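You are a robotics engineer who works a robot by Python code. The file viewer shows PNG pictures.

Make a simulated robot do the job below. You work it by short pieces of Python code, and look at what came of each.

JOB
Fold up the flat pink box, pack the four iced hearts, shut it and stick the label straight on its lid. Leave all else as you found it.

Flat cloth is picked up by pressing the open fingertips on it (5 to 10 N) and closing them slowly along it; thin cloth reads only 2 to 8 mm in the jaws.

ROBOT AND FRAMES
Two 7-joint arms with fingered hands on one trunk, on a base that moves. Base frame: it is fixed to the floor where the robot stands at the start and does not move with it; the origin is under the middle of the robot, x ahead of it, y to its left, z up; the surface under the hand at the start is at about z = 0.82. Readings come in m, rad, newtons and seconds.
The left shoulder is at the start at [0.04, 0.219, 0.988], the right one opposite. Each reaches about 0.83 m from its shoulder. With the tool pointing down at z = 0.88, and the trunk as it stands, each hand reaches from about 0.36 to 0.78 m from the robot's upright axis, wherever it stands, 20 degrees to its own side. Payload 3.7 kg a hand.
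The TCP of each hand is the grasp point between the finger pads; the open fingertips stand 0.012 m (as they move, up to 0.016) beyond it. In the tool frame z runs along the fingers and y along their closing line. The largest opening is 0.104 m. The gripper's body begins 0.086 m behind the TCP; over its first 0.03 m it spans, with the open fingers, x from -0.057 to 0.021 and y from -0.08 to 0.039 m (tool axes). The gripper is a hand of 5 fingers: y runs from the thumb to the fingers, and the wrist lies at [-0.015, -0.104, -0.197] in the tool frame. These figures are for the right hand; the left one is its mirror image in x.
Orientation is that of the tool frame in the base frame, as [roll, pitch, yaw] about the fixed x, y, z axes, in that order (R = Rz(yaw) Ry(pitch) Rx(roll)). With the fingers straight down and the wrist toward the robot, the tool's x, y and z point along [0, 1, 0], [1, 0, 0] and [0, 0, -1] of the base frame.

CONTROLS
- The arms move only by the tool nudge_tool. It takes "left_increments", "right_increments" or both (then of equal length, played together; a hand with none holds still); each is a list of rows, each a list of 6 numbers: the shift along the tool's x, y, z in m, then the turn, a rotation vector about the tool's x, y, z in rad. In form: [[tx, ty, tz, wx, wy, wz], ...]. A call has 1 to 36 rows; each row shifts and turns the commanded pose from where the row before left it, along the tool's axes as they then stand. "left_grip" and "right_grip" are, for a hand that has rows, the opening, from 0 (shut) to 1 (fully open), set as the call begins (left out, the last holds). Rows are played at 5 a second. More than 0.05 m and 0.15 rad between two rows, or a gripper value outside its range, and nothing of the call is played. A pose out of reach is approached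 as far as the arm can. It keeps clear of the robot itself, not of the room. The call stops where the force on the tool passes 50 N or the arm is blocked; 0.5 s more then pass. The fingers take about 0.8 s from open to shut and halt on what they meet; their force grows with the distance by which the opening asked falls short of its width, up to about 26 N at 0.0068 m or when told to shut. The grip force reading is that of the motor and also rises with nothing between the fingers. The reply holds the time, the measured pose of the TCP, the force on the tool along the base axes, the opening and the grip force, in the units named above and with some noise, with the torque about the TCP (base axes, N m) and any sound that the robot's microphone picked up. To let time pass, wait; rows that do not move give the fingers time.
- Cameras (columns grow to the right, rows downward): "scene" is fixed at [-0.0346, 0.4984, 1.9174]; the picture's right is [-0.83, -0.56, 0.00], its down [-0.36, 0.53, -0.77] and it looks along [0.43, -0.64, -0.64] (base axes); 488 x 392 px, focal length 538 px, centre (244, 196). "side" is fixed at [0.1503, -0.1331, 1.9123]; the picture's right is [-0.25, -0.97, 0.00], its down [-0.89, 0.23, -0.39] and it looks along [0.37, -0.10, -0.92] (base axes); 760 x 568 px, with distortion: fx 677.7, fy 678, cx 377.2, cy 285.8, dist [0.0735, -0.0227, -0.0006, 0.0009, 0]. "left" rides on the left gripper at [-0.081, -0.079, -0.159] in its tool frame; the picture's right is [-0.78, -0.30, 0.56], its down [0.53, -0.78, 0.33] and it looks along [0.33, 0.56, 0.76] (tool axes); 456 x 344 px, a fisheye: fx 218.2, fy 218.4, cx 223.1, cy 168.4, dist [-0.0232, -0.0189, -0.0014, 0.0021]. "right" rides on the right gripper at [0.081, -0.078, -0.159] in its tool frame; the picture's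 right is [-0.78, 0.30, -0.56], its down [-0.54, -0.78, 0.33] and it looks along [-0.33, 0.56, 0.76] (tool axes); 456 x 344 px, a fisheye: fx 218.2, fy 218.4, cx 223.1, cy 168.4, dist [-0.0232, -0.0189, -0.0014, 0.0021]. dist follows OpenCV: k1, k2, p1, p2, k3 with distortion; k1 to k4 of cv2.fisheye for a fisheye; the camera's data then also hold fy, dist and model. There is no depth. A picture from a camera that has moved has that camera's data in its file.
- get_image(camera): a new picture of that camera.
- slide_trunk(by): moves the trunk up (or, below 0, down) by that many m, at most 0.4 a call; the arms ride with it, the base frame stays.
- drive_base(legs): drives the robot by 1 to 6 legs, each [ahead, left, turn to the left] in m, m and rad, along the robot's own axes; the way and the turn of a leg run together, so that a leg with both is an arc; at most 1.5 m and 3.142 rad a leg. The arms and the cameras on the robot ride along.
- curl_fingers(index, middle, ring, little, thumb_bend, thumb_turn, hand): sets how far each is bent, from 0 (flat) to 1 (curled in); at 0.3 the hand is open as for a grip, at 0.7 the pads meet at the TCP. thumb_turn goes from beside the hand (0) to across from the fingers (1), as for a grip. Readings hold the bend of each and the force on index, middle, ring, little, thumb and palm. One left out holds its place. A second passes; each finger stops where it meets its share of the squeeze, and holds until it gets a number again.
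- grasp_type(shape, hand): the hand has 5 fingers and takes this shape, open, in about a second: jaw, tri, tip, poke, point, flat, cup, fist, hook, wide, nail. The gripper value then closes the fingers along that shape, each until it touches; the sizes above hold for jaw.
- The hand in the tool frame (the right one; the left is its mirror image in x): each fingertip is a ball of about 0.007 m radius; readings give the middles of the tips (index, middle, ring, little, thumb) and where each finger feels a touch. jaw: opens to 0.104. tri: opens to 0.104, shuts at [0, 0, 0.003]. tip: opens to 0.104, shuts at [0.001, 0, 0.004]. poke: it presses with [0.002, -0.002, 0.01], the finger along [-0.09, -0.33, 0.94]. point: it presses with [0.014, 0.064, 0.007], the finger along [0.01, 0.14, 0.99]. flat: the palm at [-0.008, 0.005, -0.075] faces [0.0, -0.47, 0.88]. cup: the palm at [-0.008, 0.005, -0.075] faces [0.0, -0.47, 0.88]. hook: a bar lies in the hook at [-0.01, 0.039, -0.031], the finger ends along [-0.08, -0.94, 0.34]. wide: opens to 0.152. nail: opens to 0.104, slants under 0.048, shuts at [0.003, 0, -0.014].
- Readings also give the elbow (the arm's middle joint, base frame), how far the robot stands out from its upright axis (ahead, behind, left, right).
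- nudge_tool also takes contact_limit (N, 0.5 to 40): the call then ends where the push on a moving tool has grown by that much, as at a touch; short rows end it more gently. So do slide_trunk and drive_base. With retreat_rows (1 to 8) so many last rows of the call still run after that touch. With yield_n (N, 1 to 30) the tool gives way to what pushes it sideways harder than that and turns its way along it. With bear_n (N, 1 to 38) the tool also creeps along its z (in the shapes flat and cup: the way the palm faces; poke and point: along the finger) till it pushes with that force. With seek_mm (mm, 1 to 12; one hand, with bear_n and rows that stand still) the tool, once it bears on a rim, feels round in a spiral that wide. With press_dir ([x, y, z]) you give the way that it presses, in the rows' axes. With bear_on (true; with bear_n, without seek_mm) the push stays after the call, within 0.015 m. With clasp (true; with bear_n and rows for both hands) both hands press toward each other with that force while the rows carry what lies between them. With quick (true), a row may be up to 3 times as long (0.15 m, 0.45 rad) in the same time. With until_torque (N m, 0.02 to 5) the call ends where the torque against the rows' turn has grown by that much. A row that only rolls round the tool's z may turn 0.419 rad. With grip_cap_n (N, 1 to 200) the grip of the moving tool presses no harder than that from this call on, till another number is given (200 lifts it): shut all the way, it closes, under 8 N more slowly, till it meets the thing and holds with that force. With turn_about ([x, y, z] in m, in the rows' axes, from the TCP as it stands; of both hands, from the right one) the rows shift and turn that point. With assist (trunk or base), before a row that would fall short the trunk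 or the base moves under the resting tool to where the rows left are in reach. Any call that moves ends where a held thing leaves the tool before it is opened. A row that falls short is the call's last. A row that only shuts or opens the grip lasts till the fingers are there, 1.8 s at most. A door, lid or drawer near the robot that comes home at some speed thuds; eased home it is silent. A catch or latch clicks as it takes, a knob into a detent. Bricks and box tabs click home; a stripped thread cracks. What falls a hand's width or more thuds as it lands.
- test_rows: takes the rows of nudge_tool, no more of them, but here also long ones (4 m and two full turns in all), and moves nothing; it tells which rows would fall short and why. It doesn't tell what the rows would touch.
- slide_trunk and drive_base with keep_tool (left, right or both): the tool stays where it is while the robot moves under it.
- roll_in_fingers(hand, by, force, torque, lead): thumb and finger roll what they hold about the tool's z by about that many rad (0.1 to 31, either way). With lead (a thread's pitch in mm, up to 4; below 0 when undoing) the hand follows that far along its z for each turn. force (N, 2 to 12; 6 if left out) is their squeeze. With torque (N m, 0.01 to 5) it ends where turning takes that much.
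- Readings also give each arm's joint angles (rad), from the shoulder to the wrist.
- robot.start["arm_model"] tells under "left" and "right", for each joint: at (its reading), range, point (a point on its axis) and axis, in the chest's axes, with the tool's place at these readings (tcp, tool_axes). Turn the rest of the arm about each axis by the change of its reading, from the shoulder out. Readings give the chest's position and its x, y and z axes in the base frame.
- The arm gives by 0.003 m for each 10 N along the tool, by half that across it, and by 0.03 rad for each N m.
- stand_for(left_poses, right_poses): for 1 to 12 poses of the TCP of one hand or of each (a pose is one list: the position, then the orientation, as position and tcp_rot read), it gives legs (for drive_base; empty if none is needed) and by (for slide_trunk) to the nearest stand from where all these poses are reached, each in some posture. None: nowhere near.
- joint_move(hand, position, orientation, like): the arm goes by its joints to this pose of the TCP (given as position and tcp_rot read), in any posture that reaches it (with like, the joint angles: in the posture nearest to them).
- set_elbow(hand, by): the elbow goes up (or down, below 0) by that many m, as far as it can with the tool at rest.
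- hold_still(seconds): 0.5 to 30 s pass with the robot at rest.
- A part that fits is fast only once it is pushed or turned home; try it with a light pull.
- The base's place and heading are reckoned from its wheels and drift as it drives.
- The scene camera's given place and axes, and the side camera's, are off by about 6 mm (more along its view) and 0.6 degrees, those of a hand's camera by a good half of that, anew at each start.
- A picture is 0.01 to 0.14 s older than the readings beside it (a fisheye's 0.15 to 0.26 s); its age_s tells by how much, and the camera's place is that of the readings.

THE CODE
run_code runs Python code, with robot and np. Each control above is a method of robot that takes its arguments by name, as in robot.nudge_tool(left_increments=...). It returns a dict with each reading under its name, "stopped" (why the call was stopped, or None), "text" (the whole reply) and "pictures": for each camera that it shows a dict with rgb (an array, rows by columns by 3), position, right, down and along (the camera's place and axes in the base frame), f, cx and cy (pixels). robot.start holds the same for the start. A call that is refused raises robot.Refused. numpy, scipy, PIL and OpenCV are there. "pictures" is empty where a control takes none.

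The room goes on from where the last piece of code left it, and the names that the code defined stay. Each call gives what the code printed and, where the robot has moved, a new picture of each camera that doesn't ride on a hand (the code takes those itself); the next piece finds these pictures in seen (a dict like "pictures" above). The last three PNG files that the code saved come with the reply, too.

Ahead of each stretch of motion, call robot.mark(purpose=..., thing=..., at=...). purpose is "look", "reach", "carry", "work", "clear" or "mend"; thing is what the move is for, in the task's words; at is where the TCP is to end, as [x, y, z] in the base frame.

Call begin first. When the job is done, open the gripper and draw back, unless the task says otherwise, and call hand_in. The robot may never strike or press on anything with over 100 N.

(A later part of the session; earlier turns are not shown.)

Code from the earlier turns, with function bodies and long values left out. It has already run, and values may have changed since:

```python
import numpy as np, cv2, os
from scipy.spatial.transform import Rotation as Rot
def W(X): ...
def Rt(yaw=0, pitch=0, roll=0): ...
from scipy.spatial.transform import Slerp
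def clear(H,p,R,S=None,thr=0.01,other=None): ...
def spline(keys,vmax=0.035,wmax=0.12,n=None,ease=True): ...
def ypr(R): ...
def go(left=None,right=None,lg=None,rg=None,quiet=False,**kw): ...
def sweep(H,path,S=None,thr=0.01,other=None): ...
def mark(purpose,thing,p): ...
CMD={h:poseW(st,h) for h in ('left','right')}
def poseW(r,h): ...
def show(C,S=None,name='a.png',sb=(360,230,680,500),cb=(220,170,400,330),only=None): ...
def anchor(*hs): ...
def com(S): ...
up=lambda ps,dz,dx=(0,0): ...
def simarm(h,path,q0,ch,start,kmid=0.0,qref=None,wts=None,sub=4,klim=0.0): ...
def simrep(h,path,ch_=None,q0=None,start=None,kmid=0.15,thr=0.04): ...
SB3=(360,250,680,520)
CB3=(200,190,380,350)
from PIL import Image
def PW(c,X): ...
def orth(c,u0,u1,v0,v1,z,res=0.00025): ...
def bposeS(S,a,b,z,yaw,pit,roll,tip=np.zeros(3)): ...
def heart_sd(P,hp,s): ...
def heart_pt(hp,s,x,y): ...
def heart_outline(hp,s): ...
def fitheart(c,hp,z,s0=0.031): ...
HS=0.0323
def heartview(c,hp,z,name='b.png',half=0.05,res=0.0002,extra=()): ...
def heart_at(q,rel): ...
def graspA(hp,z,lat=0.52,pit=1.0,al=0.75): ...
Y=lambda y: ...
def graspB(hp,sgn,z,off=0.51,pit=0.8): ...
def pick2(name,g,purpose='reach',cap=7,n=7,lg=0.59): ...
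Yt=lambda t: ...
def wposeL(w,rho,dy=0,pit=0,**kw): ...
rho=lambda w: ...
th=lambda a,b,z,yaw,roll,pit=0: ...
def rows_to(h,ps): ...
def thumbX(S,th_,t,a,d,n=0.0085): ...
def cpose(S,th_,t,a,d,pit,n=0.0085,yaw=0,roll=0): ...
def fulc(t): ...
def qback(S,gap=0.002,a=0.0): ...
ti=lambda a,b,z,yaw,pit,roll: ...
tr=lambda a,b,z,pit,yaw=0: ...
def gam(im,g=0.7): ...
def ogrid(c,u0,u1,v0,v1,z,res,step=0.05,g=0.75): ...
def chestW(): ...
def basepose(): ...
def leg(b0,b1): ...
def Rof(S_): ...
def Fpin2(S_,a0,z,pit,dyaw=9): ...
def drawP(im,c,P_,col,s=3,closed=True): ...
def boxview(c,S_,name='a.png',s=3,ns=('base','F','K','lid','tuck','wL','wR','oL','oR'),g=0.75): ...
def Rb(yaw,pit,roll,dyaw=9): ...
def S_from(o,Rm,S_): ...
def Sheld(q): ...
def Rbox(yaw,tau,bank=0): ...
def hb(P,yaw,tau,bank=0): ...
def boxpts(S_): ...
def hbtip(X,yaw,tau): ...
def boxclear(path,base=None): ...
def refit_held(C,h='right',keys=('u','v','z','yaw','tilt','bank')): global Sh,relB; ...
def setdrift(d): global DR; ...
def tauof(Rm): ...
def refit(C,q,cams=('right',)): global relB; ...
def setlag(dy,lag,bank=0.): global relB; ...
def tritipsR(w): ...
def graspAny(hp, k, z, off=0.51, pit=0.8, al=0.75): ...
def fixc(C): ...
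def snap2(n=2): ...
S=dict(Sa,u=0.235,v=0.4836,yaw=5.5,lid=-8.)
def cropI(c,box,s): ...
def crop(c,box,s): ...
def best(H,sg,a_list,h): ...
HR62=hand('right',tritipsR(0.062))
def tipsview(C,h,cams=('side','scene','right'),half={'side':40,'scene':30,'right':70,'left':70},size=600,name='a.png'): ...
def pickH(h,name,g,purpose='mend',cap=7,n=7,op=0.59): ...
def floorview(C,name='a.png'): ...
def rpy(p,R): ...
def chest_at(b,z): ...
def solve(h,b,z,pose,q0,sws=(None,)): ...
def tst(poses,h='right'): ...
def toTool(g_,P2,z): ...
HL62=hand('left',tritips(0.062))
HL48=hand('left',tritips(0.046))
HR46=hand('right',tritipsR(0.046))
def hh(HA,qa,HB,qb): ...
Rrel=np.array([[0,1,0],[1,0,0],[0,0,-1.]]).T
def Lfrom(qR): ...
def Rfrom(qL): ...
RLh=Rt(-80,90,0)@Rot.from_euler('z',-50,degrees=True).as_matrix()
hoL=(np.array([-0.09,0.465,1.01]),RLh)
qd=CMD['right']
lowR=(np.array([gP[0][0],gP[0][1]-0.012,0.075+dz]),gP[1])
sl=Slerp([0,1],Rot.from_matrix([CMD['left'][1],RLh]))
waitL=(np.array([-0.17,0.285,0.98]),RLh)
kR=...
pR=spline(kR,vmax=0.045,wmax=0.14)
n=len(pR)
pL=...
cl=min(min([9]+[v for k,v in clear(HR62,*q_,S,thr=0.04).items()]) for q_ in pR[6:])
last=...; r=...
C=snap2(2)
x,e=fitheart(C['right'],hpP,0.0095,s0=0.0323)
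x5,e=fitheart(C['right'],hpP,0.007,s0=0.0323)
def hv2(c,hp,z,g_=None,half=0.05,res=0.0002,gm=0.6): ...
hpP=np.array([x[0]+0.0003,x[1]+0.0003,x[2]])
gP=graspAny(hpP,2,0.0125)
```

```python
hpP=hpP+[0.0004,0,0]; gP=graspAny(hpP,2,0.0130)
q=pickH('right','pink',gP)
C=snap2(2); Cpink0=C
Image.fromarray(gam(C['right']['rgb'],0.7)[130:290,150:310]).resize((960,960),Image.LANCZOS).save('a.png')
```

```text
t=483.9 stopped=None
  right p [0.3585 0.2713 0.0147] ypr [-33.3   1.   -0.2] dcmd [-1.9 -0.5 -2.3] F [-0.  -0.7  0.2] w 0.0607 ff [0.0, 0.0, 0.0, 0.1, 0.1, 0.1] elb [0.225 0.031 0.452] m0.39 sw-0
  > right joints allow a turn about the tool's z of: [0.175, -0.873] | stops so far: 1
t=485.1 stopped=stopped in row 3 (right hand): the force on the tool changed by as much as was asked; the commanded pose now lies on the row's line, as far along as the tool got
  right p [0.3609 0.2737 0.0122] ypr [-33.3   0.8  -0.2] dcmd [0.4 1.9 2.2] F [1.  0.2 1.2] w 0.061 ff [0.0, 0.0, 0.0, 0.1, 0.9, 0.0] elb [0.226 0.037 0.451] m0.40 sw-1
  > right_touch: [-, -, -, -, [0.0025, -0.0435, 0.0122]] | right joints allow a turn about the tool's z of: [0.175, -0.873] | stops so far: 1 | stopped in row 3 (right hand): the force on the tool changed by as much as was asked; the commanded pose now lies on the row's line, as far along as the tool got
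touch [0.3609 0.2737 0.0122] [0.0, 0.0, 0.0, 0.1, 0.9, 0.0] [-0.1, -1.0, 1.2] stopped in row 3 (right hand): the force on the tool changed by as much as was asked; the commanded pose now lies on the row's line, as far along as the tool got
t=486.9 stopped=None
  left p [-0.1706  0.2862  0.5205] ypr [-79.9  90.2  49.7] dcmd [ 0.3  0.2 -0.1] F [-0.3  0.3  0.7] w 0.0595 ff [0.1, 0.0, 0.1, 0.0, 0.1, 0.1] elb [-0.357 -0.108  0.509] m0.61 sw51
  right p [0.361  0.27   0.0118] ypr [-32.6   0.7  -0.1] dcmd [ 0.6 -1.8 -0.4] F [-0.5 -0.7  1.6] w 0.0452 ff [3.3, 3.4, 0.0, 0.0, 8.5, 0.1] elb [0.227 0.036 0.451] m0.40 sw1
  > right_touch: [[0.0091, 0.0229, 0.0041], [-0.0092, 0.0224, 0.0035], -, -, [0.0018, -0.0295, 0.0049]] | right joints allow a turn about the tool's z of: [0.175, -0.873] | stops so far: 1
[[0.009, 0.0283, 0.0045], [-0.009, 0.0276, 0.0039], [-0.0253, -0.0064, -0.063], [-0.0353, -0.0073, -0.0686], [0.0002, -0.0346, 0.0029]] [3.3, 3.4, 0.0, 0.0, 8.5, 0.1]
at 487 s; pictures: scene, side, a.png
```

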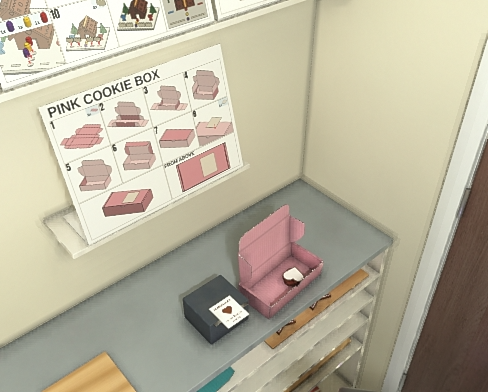

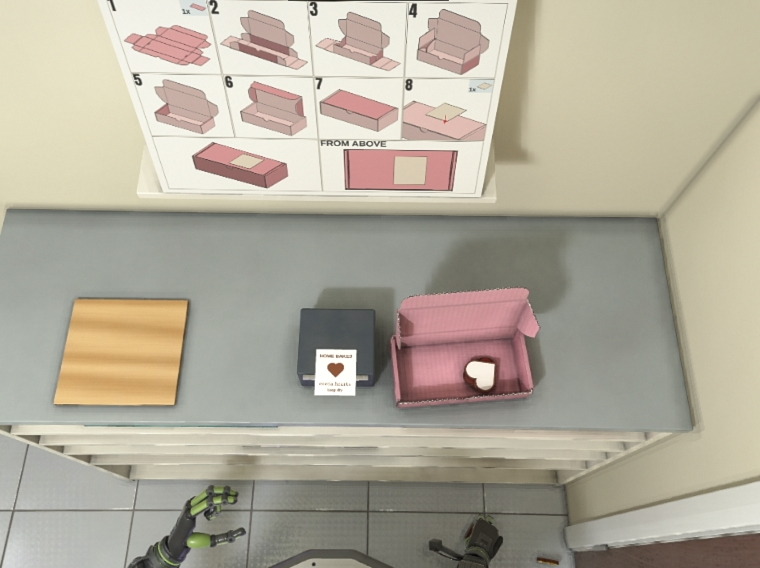

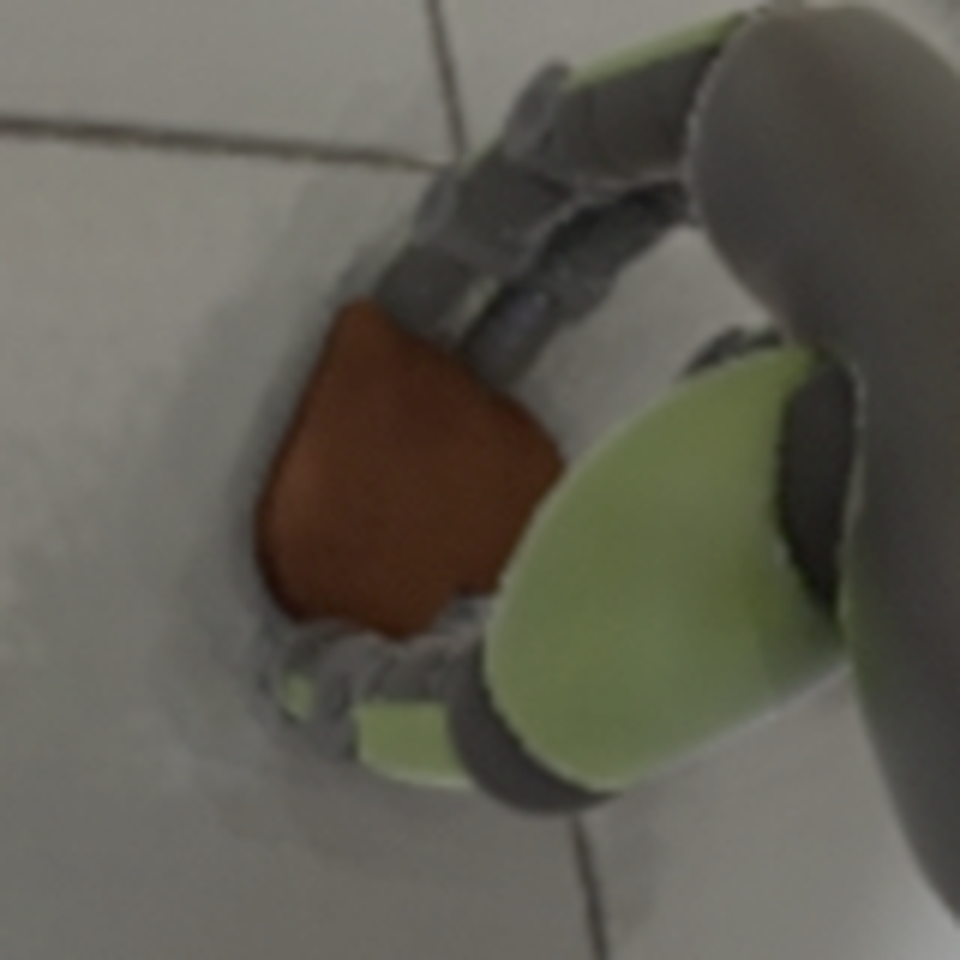

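```python
anchor('left','right')
cL=np.array([-0.0078,0.0076-0.003])
prel=np.array([cL[0],cL[1],0.0125])
hoR=Rfrom(hoL); print(hoR[0],ypr(hoR[1]),hoR[1].round(2))
ch2=(chestW()[0]+[0,0,0.4],chestW()[1])
g0=CMD['right']; st=up(g0,0.45)
sl=Slerp([0,1],Rot.from_matrix([g0[1],hoR[1]])); print('angle',np.degrees(Rot.from_matrix(g0[1].T@hoR[1]).magnitude()))
kU=[st,(np.array([0.33,0.275,0.68]),sl(0.15).as_matrix()),(np.array([0.22,0.30,0.90]),sl(0.45).as_matrix()),(np.array([0.06,0.385,0.99]),sl(0.8).as_matrix()),hoR]
pU=spline(kU,vmax=0.045,wmax=0.14); print(len(pU))
sweep(HR46,pU,S,thr=0.06)
qs=simarm('right',[up(g0,0.05)],last['right_joint angles'],chestW(),g0)[-1][0]
oR=simrep('right',pU,ch_=ch2,q0=qs,start=st,thr=0.08); print([round(float(x[2]),2) for x in oR])
stL=up(CMD['left'],0.4); preL=(hoL[0]-0.045*hoL[1][:,2],hoL[1])
pLu=spline([stL,(np.array([-0.165,0.31,0.985]),RLh),preL],n=len(pU))
sweep(HL62,pLu,S,thr=0.06); oL=simrep('left',pLu,ch_=ch2,start=stL,thr=0.08)
print(min(hh(HR46,a,HL62,b) for a,b in zip(pU,pLu)))
placeL=bposeS(S,-0.036,-0.010,0.0144,-70,0.7,-4)
slL=Slerp([0,1],Rot.from_matrix([hoL[1],placeL[1]]))
kP=[hoL,(np.array([0.02,0.44,0.985]),slL(0.45).as_matrix()),(np.array([0.13,0.44,0.945]),slL(0.9).as_matrix()),up(placeL,0.062)+(0.015,),up(placeL,0.01)]
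pP=spline(kP,vmax=0.035,wmax=0.14); print(len(pP)); sweep(HL48,pP,S,thr=0.025)
o2=simrep('left',[hoL]+pP,ch_=ch2,q0=oL[-1][0],start=preL,thr=0.08)
```

```text
[-0.0782  0.4701  1.0185] [-80. -90. -40.] [[-0.13 -0.11 -0.98]
 [ 0.75  0.63 -0.17]
 [ 0.64 -0.77  0.  ]]
angle 90.68002910184177
20
clear(20 rows): counter/index:54@8 counter/index1:54@8 counter/middle:54@8 counter/middle1:54@8 disp/middle:55@15 disp/middle1:55@15 label/middle:48@15 label/middle1:48@15
right margin 0.10@10 links: wallR:79@12 | end elbow [0.29  0.227 0.947] q [ 0.71  0.27 -0.59  1.72  1.23 -1.17  1.81]
[0.42, 0.44, 0.49, 0.55, 0.54, 0.41, 0.3, 0.2, 0.14, 0.1, 0.1, 0.12, 0.17, 0.24, 0.32, 0.4, 0.49, 0.6, 0.73, 0.67]
clear(20 rows): 
left margin 0.44@6 links: counter:66@19 board:68@19 | end elbow [-0.472  0.112  0.99 ] q [ 0.4   0.94 -0.81  1.76  0.53  0.61  1.42]
(np.float64(43.2), 'index', 'middle')
22
clear(22 rows): F/thumb:17@21 F/thumb1:17@21 K/little:18@21 K/little1:18@21 K/middle:25@21 K/middle1:25@21 K/ring:23@21 K/ring1:23@21 base/index:13@21 base/middle:14@21 base/thumb:14@21 counter/index:15@21 counter/middle:16@21 counter/thumb:15@21 eFL/thumb:21@21 eFL/thumb1:20@21 iL/thumb:18@21 iL/thumb1:17@21 lid/little:16@21 lid/little1:12@21 lid/middle:25@21 lid/middle1:25@21 lid/palm:12@21 lid/ring:23@21 lid/ring1:23@21 oL/thumb:22@21 oL/thumb1:20@21 sL/thumb:18@21 sL/thumb1:17@21 tuck/little1:18@19 tuck/palm:18@19 wL/flange:10@21 wL/little:10@14 wL/little1:10@14 wL/middle:17@11 wL/palm:5@21 wL/ring:12@13 wL/ring1:12@13
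left margin 0.16@22 links: counter:64@0 board:63@0 | end elbow [-0.13   0.255  0.979] q [ 0.86 -0.24 -0.91  1.14  0.58 -1.18 -0.16]
at 487 s; pictures: none, as the robot has not moved
```

```python
mark('mend','pink iced heart',hoR[0])
r=robot.slide_trunk(by=0.06); last=r; anchor('left','right')
print(r['stopped'],poseW(last,'right')[0],last['right_finger forces'],last['right_gripper_width'],last['right_touch'] if 'right_touch' in last else None)
C=snap2(1); Cpink1=C
cr=lambda C_: np.array(Image.fromarray(gam(C_['right']['rgb'],0.7)[150:280,170:270]).resize((600,780),Image.LANCZOS))
Image.fromarray(np.hstack([cr(Cpink0),cr(Cpink1)])).save('a.png')
ch2=(chestW()[0]+[0,0,0.4],chestW()[1])
g0=CMD['right']; st=up(g0,0.40)
sl=Slerp([0,1],Rot.from_matrix([g0[1],hoR[1]]))
kU=[st,(np.array([0.31,0.28,0.67]),sl(0.3).as_matrix()),(np.array([0.18,0.305,0.875]),sl(0.72).as_matrix()),(np.array([0.05,0.375,0.99]),sl(0.93).as_matrix()),hoR]
pU=spline(kU,vmax=0.045,wmax=0.14); print(len(pU))
sweep(HR46,pU,S,thr=0.06)
oR=simrep('right',pU,ch_=ch2,start=st,thr=0.08); print([round(float(x[2]),2) for x in oR])
```

```text
None [0.3595 0.2695 0.0716] [3.3, 3.7, 0.0, 0.0, 6.7, 0.1] 0.0451 [[0.0086, 0.0226, 0.0037], [-0.0091, 0.0232, 0.004], None, None, [0.0011, -0.0286, 0.0033]]
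19
clear(19 rows): F/index:52@11 F/index1:52@11 F/middle:47@12 F/middle1:47@12 counter/index:43@8 counter/index1:43@8 counter/middle:44@9 counter/middle1:44@9 counter/palm:57@7 disp/middle:55@15 disp/middle1:55@15 eFL/index:58@12 eFL/index1:58@12 eFL/middle:48@12 eFL/middle1:48@12 iL/index:58@12 iL/index1:58@12 iL/middle:49@12 iL/middle1:49@12 label/index:56@13 label/index1:56@13 label/middle:39@14 label/middle1:39@14 oL/index:57@12 oL/index1:57@12 oL/middle:47@12 oL/middle1:47@12 sL/index:58@12 sL/index1:58@12 sL/middle:48@12 sL/middle1:48@12
right margin 0.40@11 links: wallR:78@11 | end elbow [0.287 0.203 0.983] q [ 0.61  0.26 -0.6   1.65  1.22 -1.1   1.67]
[0.42, 0.48, 0.56, 0.65, 0.76, 0.69, 0.61, 0.54, 0.49, 0.45, 0.42, 0.4, 0.4, 0.42, 0.47, 0.55, 0.65, 0.76, 0.66]
at 488 s; pictures: scene, side, a.png
```

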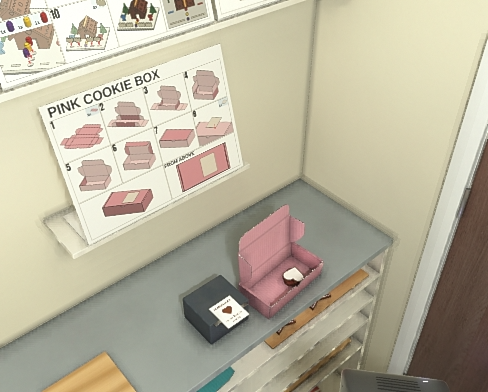

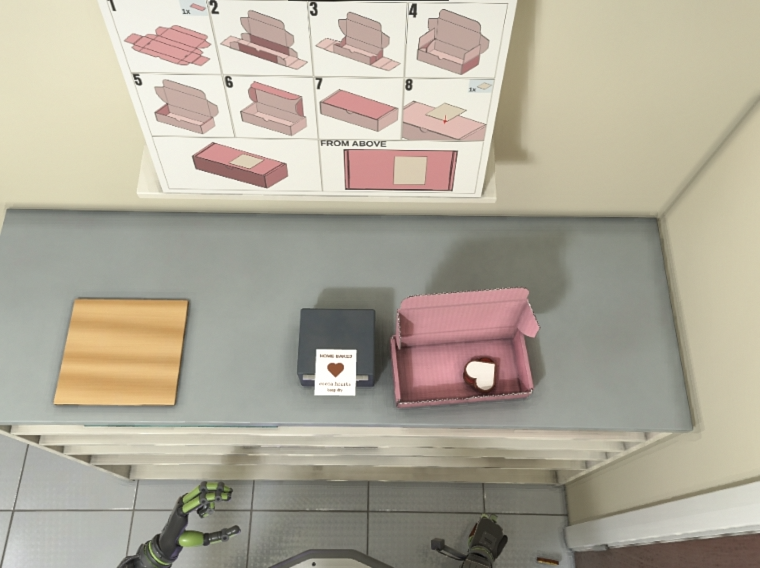

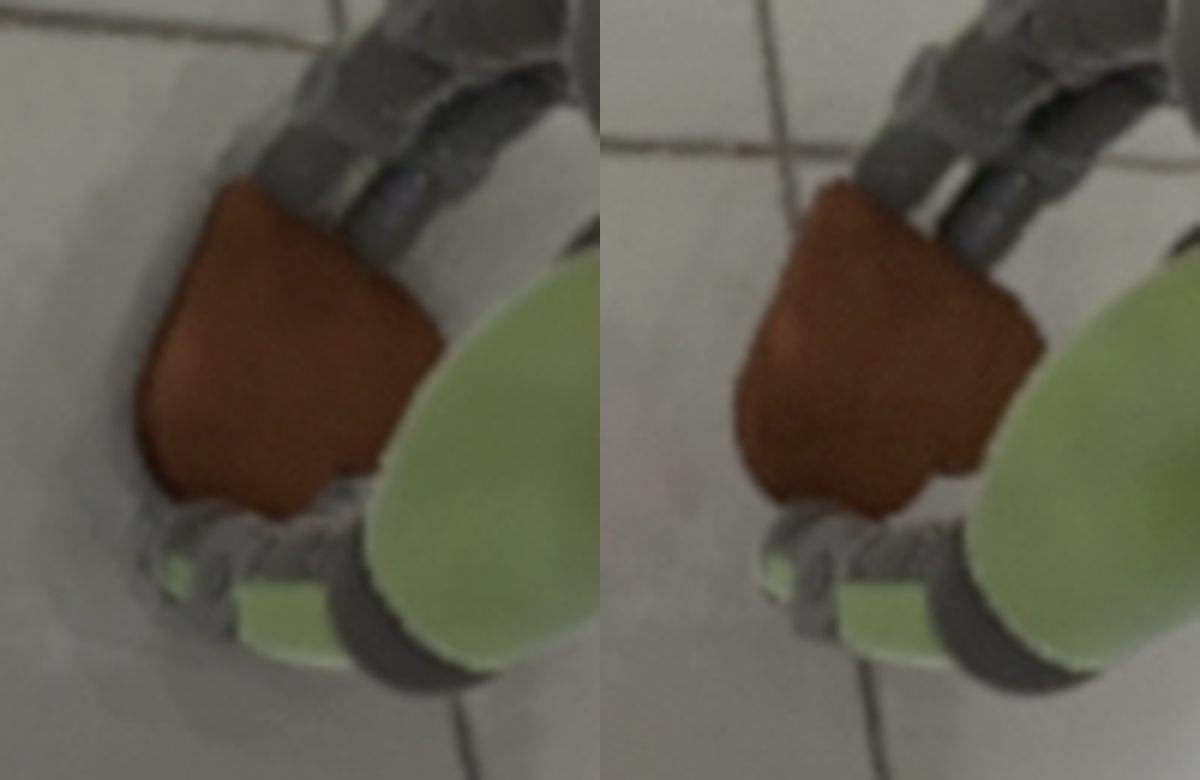

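```python
r=robot.slide_trunk(by=0.4); last=r; anchor('left','right')
print(r['stopped'],poseW(last,'right')[0],last['right_finger forces'],last['right_gripper_width'])
if r['stopped'] is None and min(last['right_finger forces'][:2])>1.5:
    kU[0]=CMD['right']; pU=spline(kU,vmax=0.045,wmax=0.14)
    preL=(hoL[0]-0.030*hoL[1][:,2],hoL[1])
    pLu=spline([CMD['left'],(np.array([-0.175,0.36,0.995]),RLh),preL],n=len(pU))
    print(min(hh(HR46,a,HL62,b) for a,b in zip(pU,pLu)))
    r=go(left=pLu,right=pU)
C=snap2(2); Cpink2=C
Image.fromarray(np.hstack([cr(Cpink1),cr(Cpink2)])).save('a.png')
Image.fromarray(np.hstack([gam(C['left']['rgb'],0.75),gam(C['right']['rgb'],0.75)])).resize((1824,688),Image.LANCZOS).save('b.png')
```

```text
None [0.3603 0.2707 0.4711] [3.4, 3.5, 0.0, 0.1, 6.8, 0.0] 0.0451
(np.float64(30.7), 'index', 'middle')
t=498.6 stopped=None
  left p [-0.1198  0.4589  1.0097] ypr [-80.   89.9  50.2] dcmd [-0.2 -0.9 -0.3] F [ 0.2  0.8 -0.4] w 0.0595 ff [0.0, 0.1, 0.0, 0.0, 0.0, 0.0] elb [-0.345  0.058  0.936] m0.81 sw32
  right p [-0.0797  0.4737  1.0163] ypr [-80.1 -90.  -39.8] dcmd [-1.5  3.5 -2.2] F [-0.2  0.1  0.2] w 0.0435 ff [3.3, 3.6, 0.1, 0.0, 6.5, 0.0] elb [0.275 0.205 0.977] m0.62 sw28
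  > right_touch: [[0.0082, 0.0233, 0.0046], [-0.0084, 0.0224, 0.0046], -, -, [0.0021, -0.0272, 0.0029]] | left joints allow a turn about the tool's z of: [5.76, -1.396] | right joints allow a turn about the tool's z of: [1.745, -2.443] | stops so far: 1
at 499 s; pictures: scene, side, a.png, b.png
```

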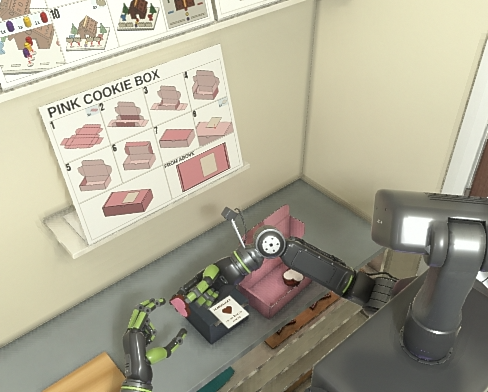

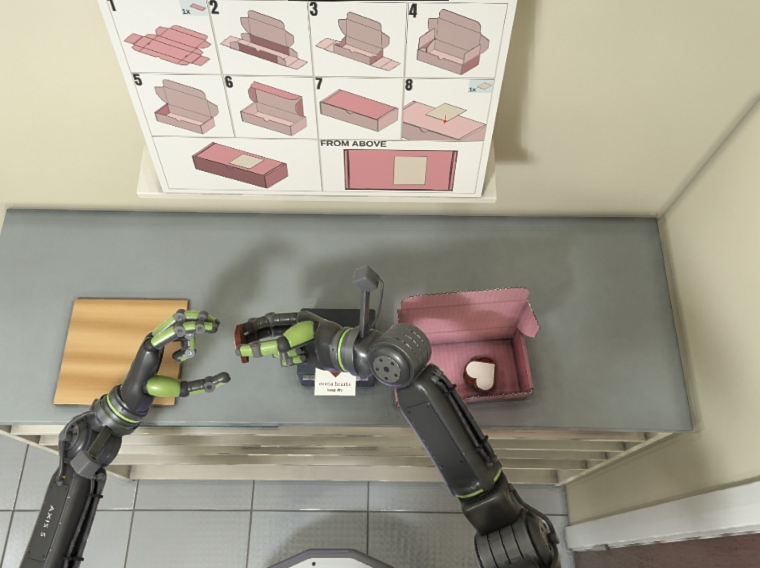

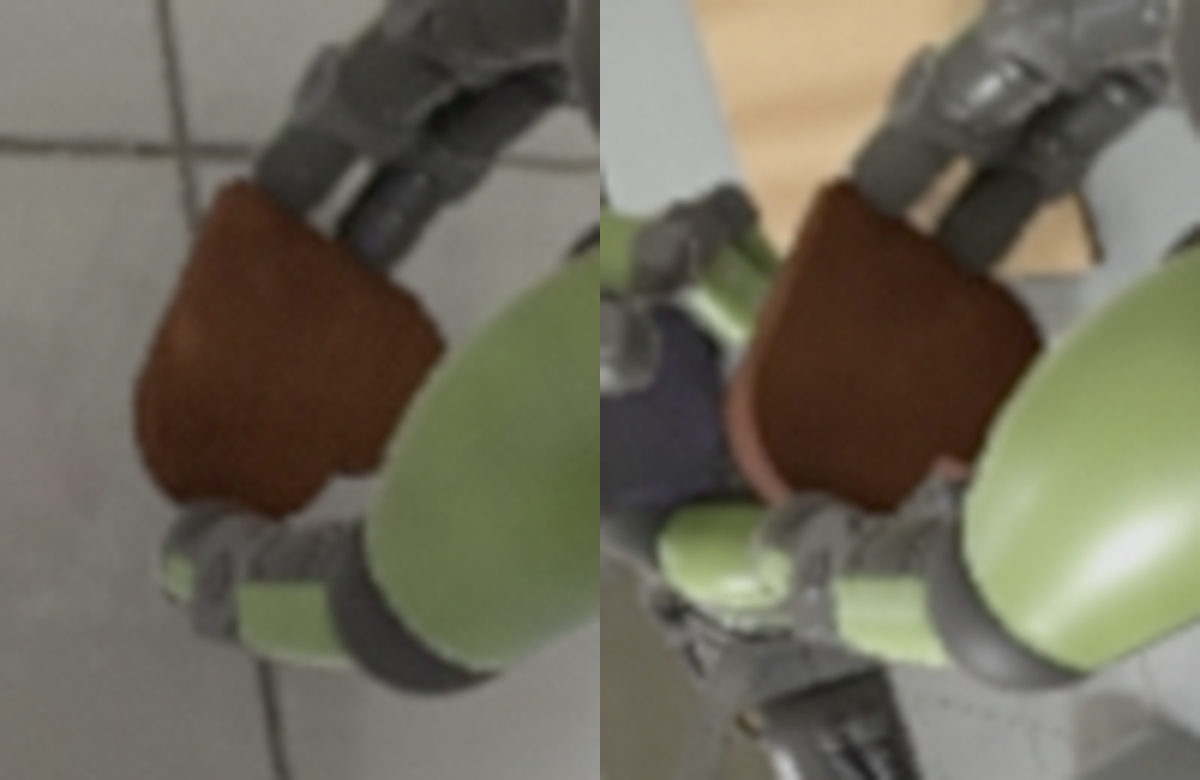

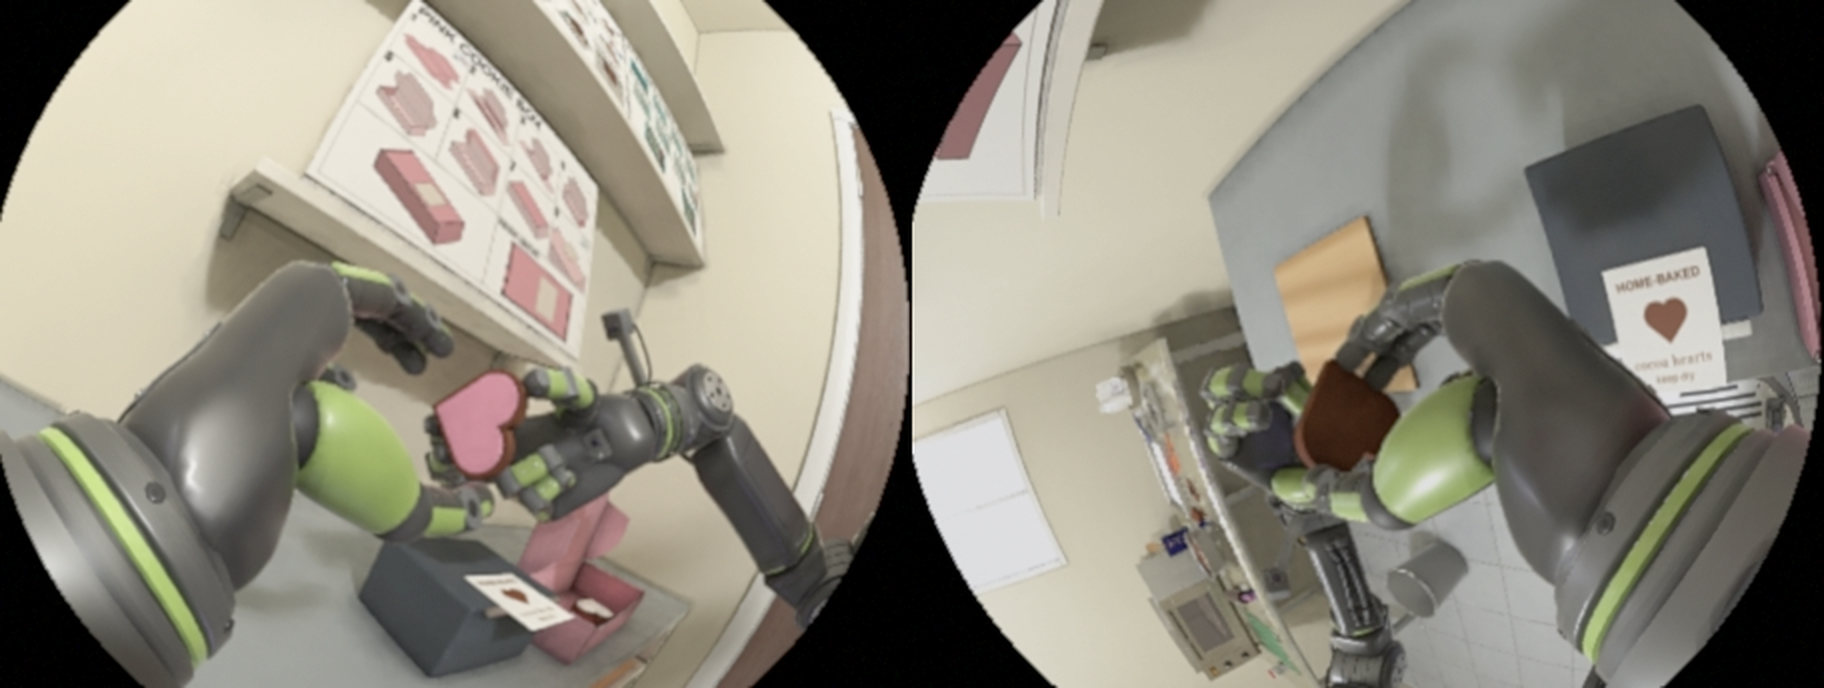

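```python
def orthP(c,pose,z,half=0.05,res=0.0002,cx=0,cy=0,sx=-1):
    xx=np.arange(-half,half-1e-9,res); X,Y=np.meshgrid(cx+sx*xx,cy-xx)
    P_=pose[0]+np.stack([X,Y,np.full(X.shape,z)],-1)@pose[1].T
    uv=PW(c,P_).astype(np.float32)
    return cv2.remap(np.asarray(c['rgb']).astype(np.uint8),uv[...,0]-0.5,uv[...,1]-0.5,cv2.INTER_CUBIC)
pl=poseW(last,'left'); pr=poseW(last,'right')
print('left in right tool',pr[1].T@(pl[0]-pr[0]),'want',prel+[0,0,0.03], np.degrees(Rot.from_matrix((pr[1]@Rrel).T@pl[1]).as_rotvec()))
# heart as gripped (right tool frame)
oT=toTool(gP,heart_outline(hpP,HS),0.0); oT[:,1]-=0.003; oI=toTool(gP,heart_outline(hpP,0.030),0.0); oI[:,1]-=0.003
def at(o_,z): 
    o_=o_.copy(); o_[:,2]=z; return pr[0]+o_@pr[1].T
ims=[]
for cam,hf in (('left',45),('right',55),('side',35),('scene',25)):
    c=PW(C[cam],pr[0][None])[0]; x0,y0=int(c[0]-hf),int(c[1]-hf); k=800/(2*hf)
    im=gam(np.array(Image.fromarray(C[cam]['rgb']).crop((x0,y0,x0+2*hf,y0+2*hf)).resize((800,800),Image.LANCZOS)),0.7).copy()
    pl_=lambda P_,col: cv2.polylines(im,[np.round(((PW(C[cam],P_)-[x0,y0])*k-0.5)*16).astype(np.int32)],True,col,1,cv2.LINE_AA,4)
    pl_(at(oT,0.0023),(0,255,255)); pl_(at(oI,0.0118),(255,255,0))
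    cp=W(np.array(C[cam]['position']))
    for h_,q_ in (('left',pl),('right',pr)):
        for t in (q_[0]+np.array(last[h_+'_fingertips'])@q_[1].T)[[0,1,4]]:
            d=t-cp; e1=np.cross(d,[0.3,0.2,1]); e1/=np.linalg.norm(e1); e2=np.cross(d,e1); e2/=np.linalg.norm(e2); a=np.linspace(0,2*np.pi,30)[:,None]
            pl_(t+0.007*(np.cos(a)*e1+np.sin(a)*e2),(0,255,0) if h_=='left' else (255,0,255))
    ims.append(im)
Image.fromarray(np.vstack([np.hstack(ims[:2]),np.hstack(ims[2:])])).save('a.png')
```

```text
left in right tool [-0.0101  0.0002  0.042 ] want [-0.0078  0.0046  0.0425] [ 0.025   0.0483 -0.0117]
at 499 s; pictures: a.png
```

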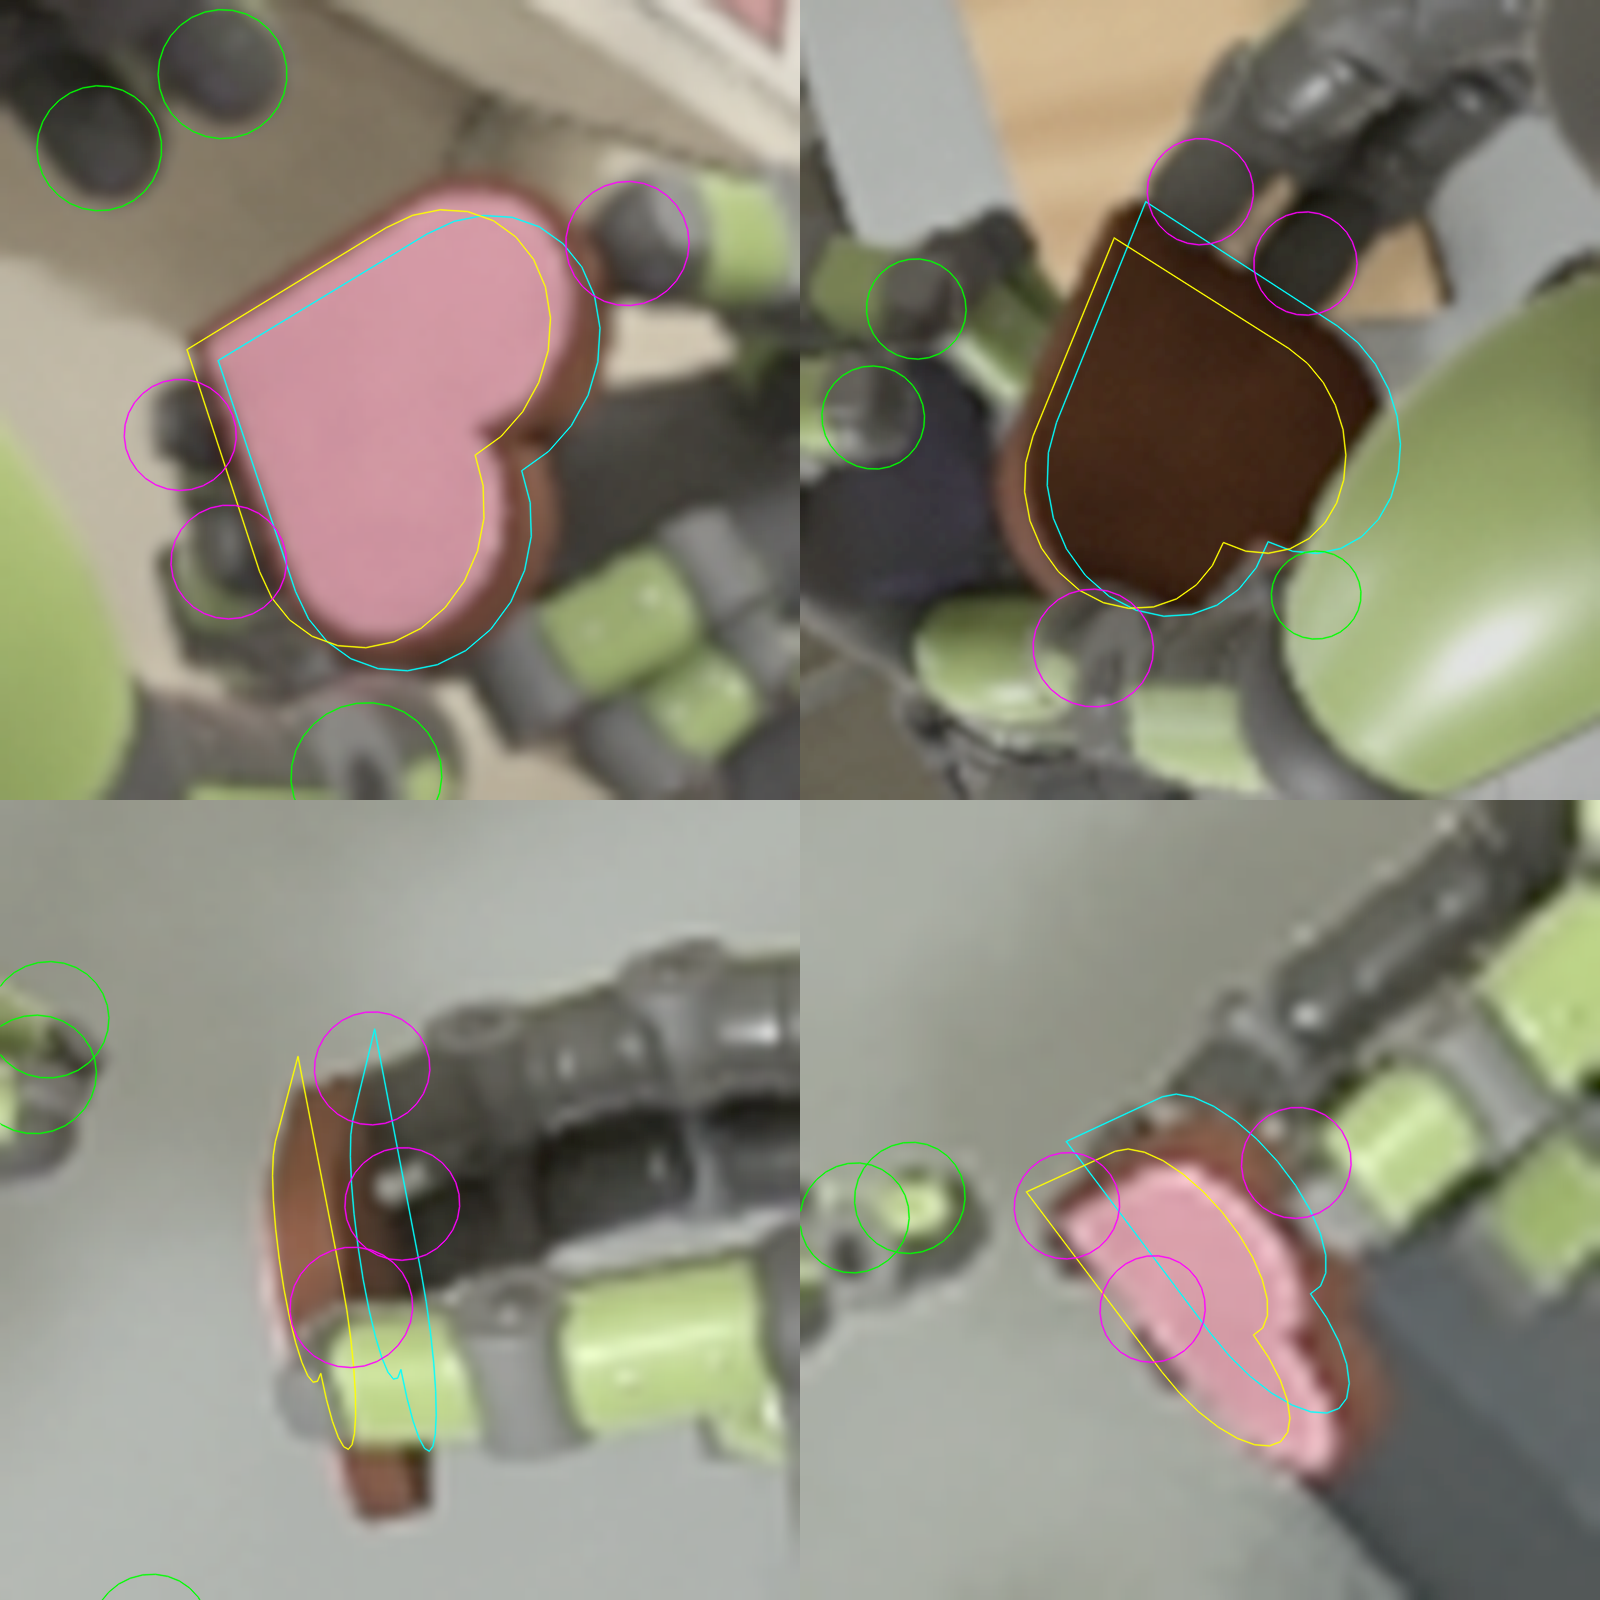

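```python
from scipy.optimize import least_squares
def fit_in_tool(c,pose,z,hp0,s0=0.030,res=0.0002,half=0.05):
    im=orthP(c,pose,z,half,res,hp0[0],hp0[1],sx=1).astype(float); n=im.shape[0]
    I=im.sum(2)+1; ch=im/I[...,None]; w=slice(n//2-30,n//2+30)
    col=np.median(ch[w,w].reshape(-1,3),0); I0=np.median(I[w,w])
    m=((np.linalg.norm(ch-col,axis=2)<0.04)&(I>0.75*I0)).astype(np.uint8); m=cv2.morphologyEx(m,cv2.MORPH_OPEN,np.ones((7,7),np.uint8))
    k,lab=cv2.connectedComponents(m); m=(lab==lab[n//2,n//2]).astype(np.uint8)
    cn=max(cv2.findContours(m,cv2.RETR_EXTERNAL,cv2.CHAIN_APPROX_NONE)[0],key=len)[:,0,:].astype(float)
    P_=np.stack([hp0[0]-half+cn[:,0]*res,hp0[1]+half-cn[:,1]*res],1)
    o=least_squares(lambda x: heart_sd(P_,x[:3],x[3])*1000,[*hp0,s0],x_scale=[.001,.001,1,.001],loss='cauchy',f_scale=0.4)
    im=im.astype(np.uint8).copy(); o_=heart_outline(o.x[:3],o.x[3])
    cv2.polylines(im,[np.round(np.stack([(o_[:,0]-hp0[0]+half)/res,(hp0[1]+half-o_[:,1])/res],1)).astype(np.int32)],True,(0,255,255),1)
    return o.x,np.median(abs(o.fun)),im
OL=(at(oT,0.0118)-pl[0])@pl[1]; zL=OL[:,2].mean()
cen=((pr[0]+pr[1]@[-0.0047,0.0029-0.003,0.0118])-pl[0])@pl[1]; tipL=OL[0]
hp0=[cen[0],cen[1],np.degrees(np.arctan2(*(cen[:2]-tipL[:2])[::-1]))]
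x,e,im=fit_in_tool(C['left'],pl,zL,hp0); print(zL,np.round(hp0,4),x,e)
Image.fromarray(im).save('a.png')
for nm,xy in dict(tip=(0,0),lobe1=(1.5,0.5),lobe2=(0.5,1.5),f1=(0.5,0),f2=(0,0.5)).items(): print(nm,heart_pt(x[:3],HS,*xy).round(4))
```

```text
0.03022972283208231 [  -0.0003    0.0054 -134.9451] [  -0.0038    0.0055 -137.0101    0.0293] 0.18097080084292227
tip [0.0182 0.026 ]
lobe1 [-0.0308  0.0115]
lobe2 [ 0.0003 -0.0219]
f1 [0.002  0.0265]
f2 [0.0176 0.0098]
at 499 s; pictures: a.png
```

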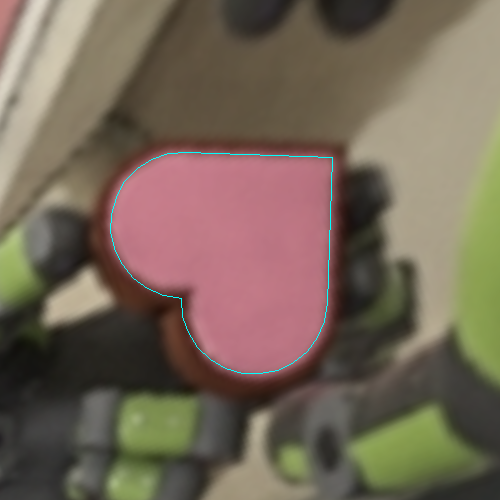

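```python
anchor('left')
tgt=(pl[0]+pl[1]@[0.0008,0.003,zL-0.0005],pl[1]@Rot.from_euler('z',-2,degrees=True).as_matrix())
print(hh(HR46,pr,HL62,tgt),hh(HR46,pr,HL48,tgt))
mark('mend','pink iced heart',tgt[0])
r=go(left=spline([CMD['left'],tgt],n=4),quiet=True)
C=snap2(1); pl=poseW(last,'left'); print('left in right',poseW(last,'right')[1].T@(pl[0]-poseW(last,'right')[0]),pl[1].T@(tgt[0]-pl[0]))
if max(last['left_finger forces'])<0.5:
    r=go(left=[tgt]*5,lg=0.0,grip_cap_n=7)
    print(last['left_fingertips'])
C=snap2(1)
crL=lambda C_: np.array(Image.fromarray(gam(C_['left']['rgb'],0.8)[150:280,186:286]).resize((600,780),Image.LANCZOS))
crS=lambda C_: np.array(Image.fromarray(gam(C_['side']['rgb'],0.7)[300:404,195:275]).resize((600,780),Image.LANCZOS))
Image.fromarray(np.hstack([crL(C),cr(C),crS(C)])).save('a.png')
```

```text
(np.float64(15.7), 'index', 'middle') (np.float64(10.4), 'index', 'middle')
t=499.9 stopped=None
  left p [-0.0902  0.4684  1.0119] ypr [-80.4  90.3  52.1] dcmd [0.8 1.6 0.9] F [-0.5 -0.7 -0.3] w 0.0595 ff [0.1, 0.0, 0.1, 0.0, 0.0, 0.0] elb [-0.335  0.07   0.934] m0.78 sw30
  > right_touch: [[0.0093, 0.0239, 0.0041], [-0.0089, 0.0237, 0.0045], -, -, [-0.0002, -0.0266, 0.0034]] | left joints allow a turn about the tool's z of: [5.585, -1.571] | stops so far: 1
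left in right [-0.0054  0.0011  0.0114] [-0.0002 -0.0017 -0.001 ]
t=501.8 stopped=None
  left p [-0.0903  0.4684  1.0119] ypr [-80.3  90.3  52.1] dcmd [0.7 1.6 0.9] F [-0.2 -0.3 -0.3] w 0.0459 ff [3.2, 3.1, 0.0, 0.0, 6.3, 0.0] elb [-0.335  0.075  0.936] m0.78 sw30
  right p [-0.0797  0.4738  1.0161] ypr [-79.8 -89.9 -39.9] dcmd [-1.5  3.6 -2.4] F [ 0.3 -0.  -0.9] w 0.0445 ff [3.6, 3.1, 0.1, 0.1, 6.3, 0.0] elb [0.275 0.205 0.977] m0.62 sw28
  > left_touch: [[-0.0088, 0.0244, 0.0044], [0.0096, 0.025, 0.0039], -, -, [0.0012, -0.0257, 0.0023]] | right_touch: [[0.0088, 0.0244, 0.0037], [-0.0089, 0.024, 0.0036], -, -, [0.0013, -0.0273, 0.0028]] | left joints allow a turn about the tool's z of: [5.585, -1.571] | stops so far: 1
[[-0.0091, 0.0287, 0.004], [0.0074, 0.0297, 0.0034], [0.0241, -0.0075, -0.064], [0.0356, -0.0075, -0.069], [-0.0002, -0.0322, 0.0033]]
at 502 s; pictures: scene, side, a.png
```

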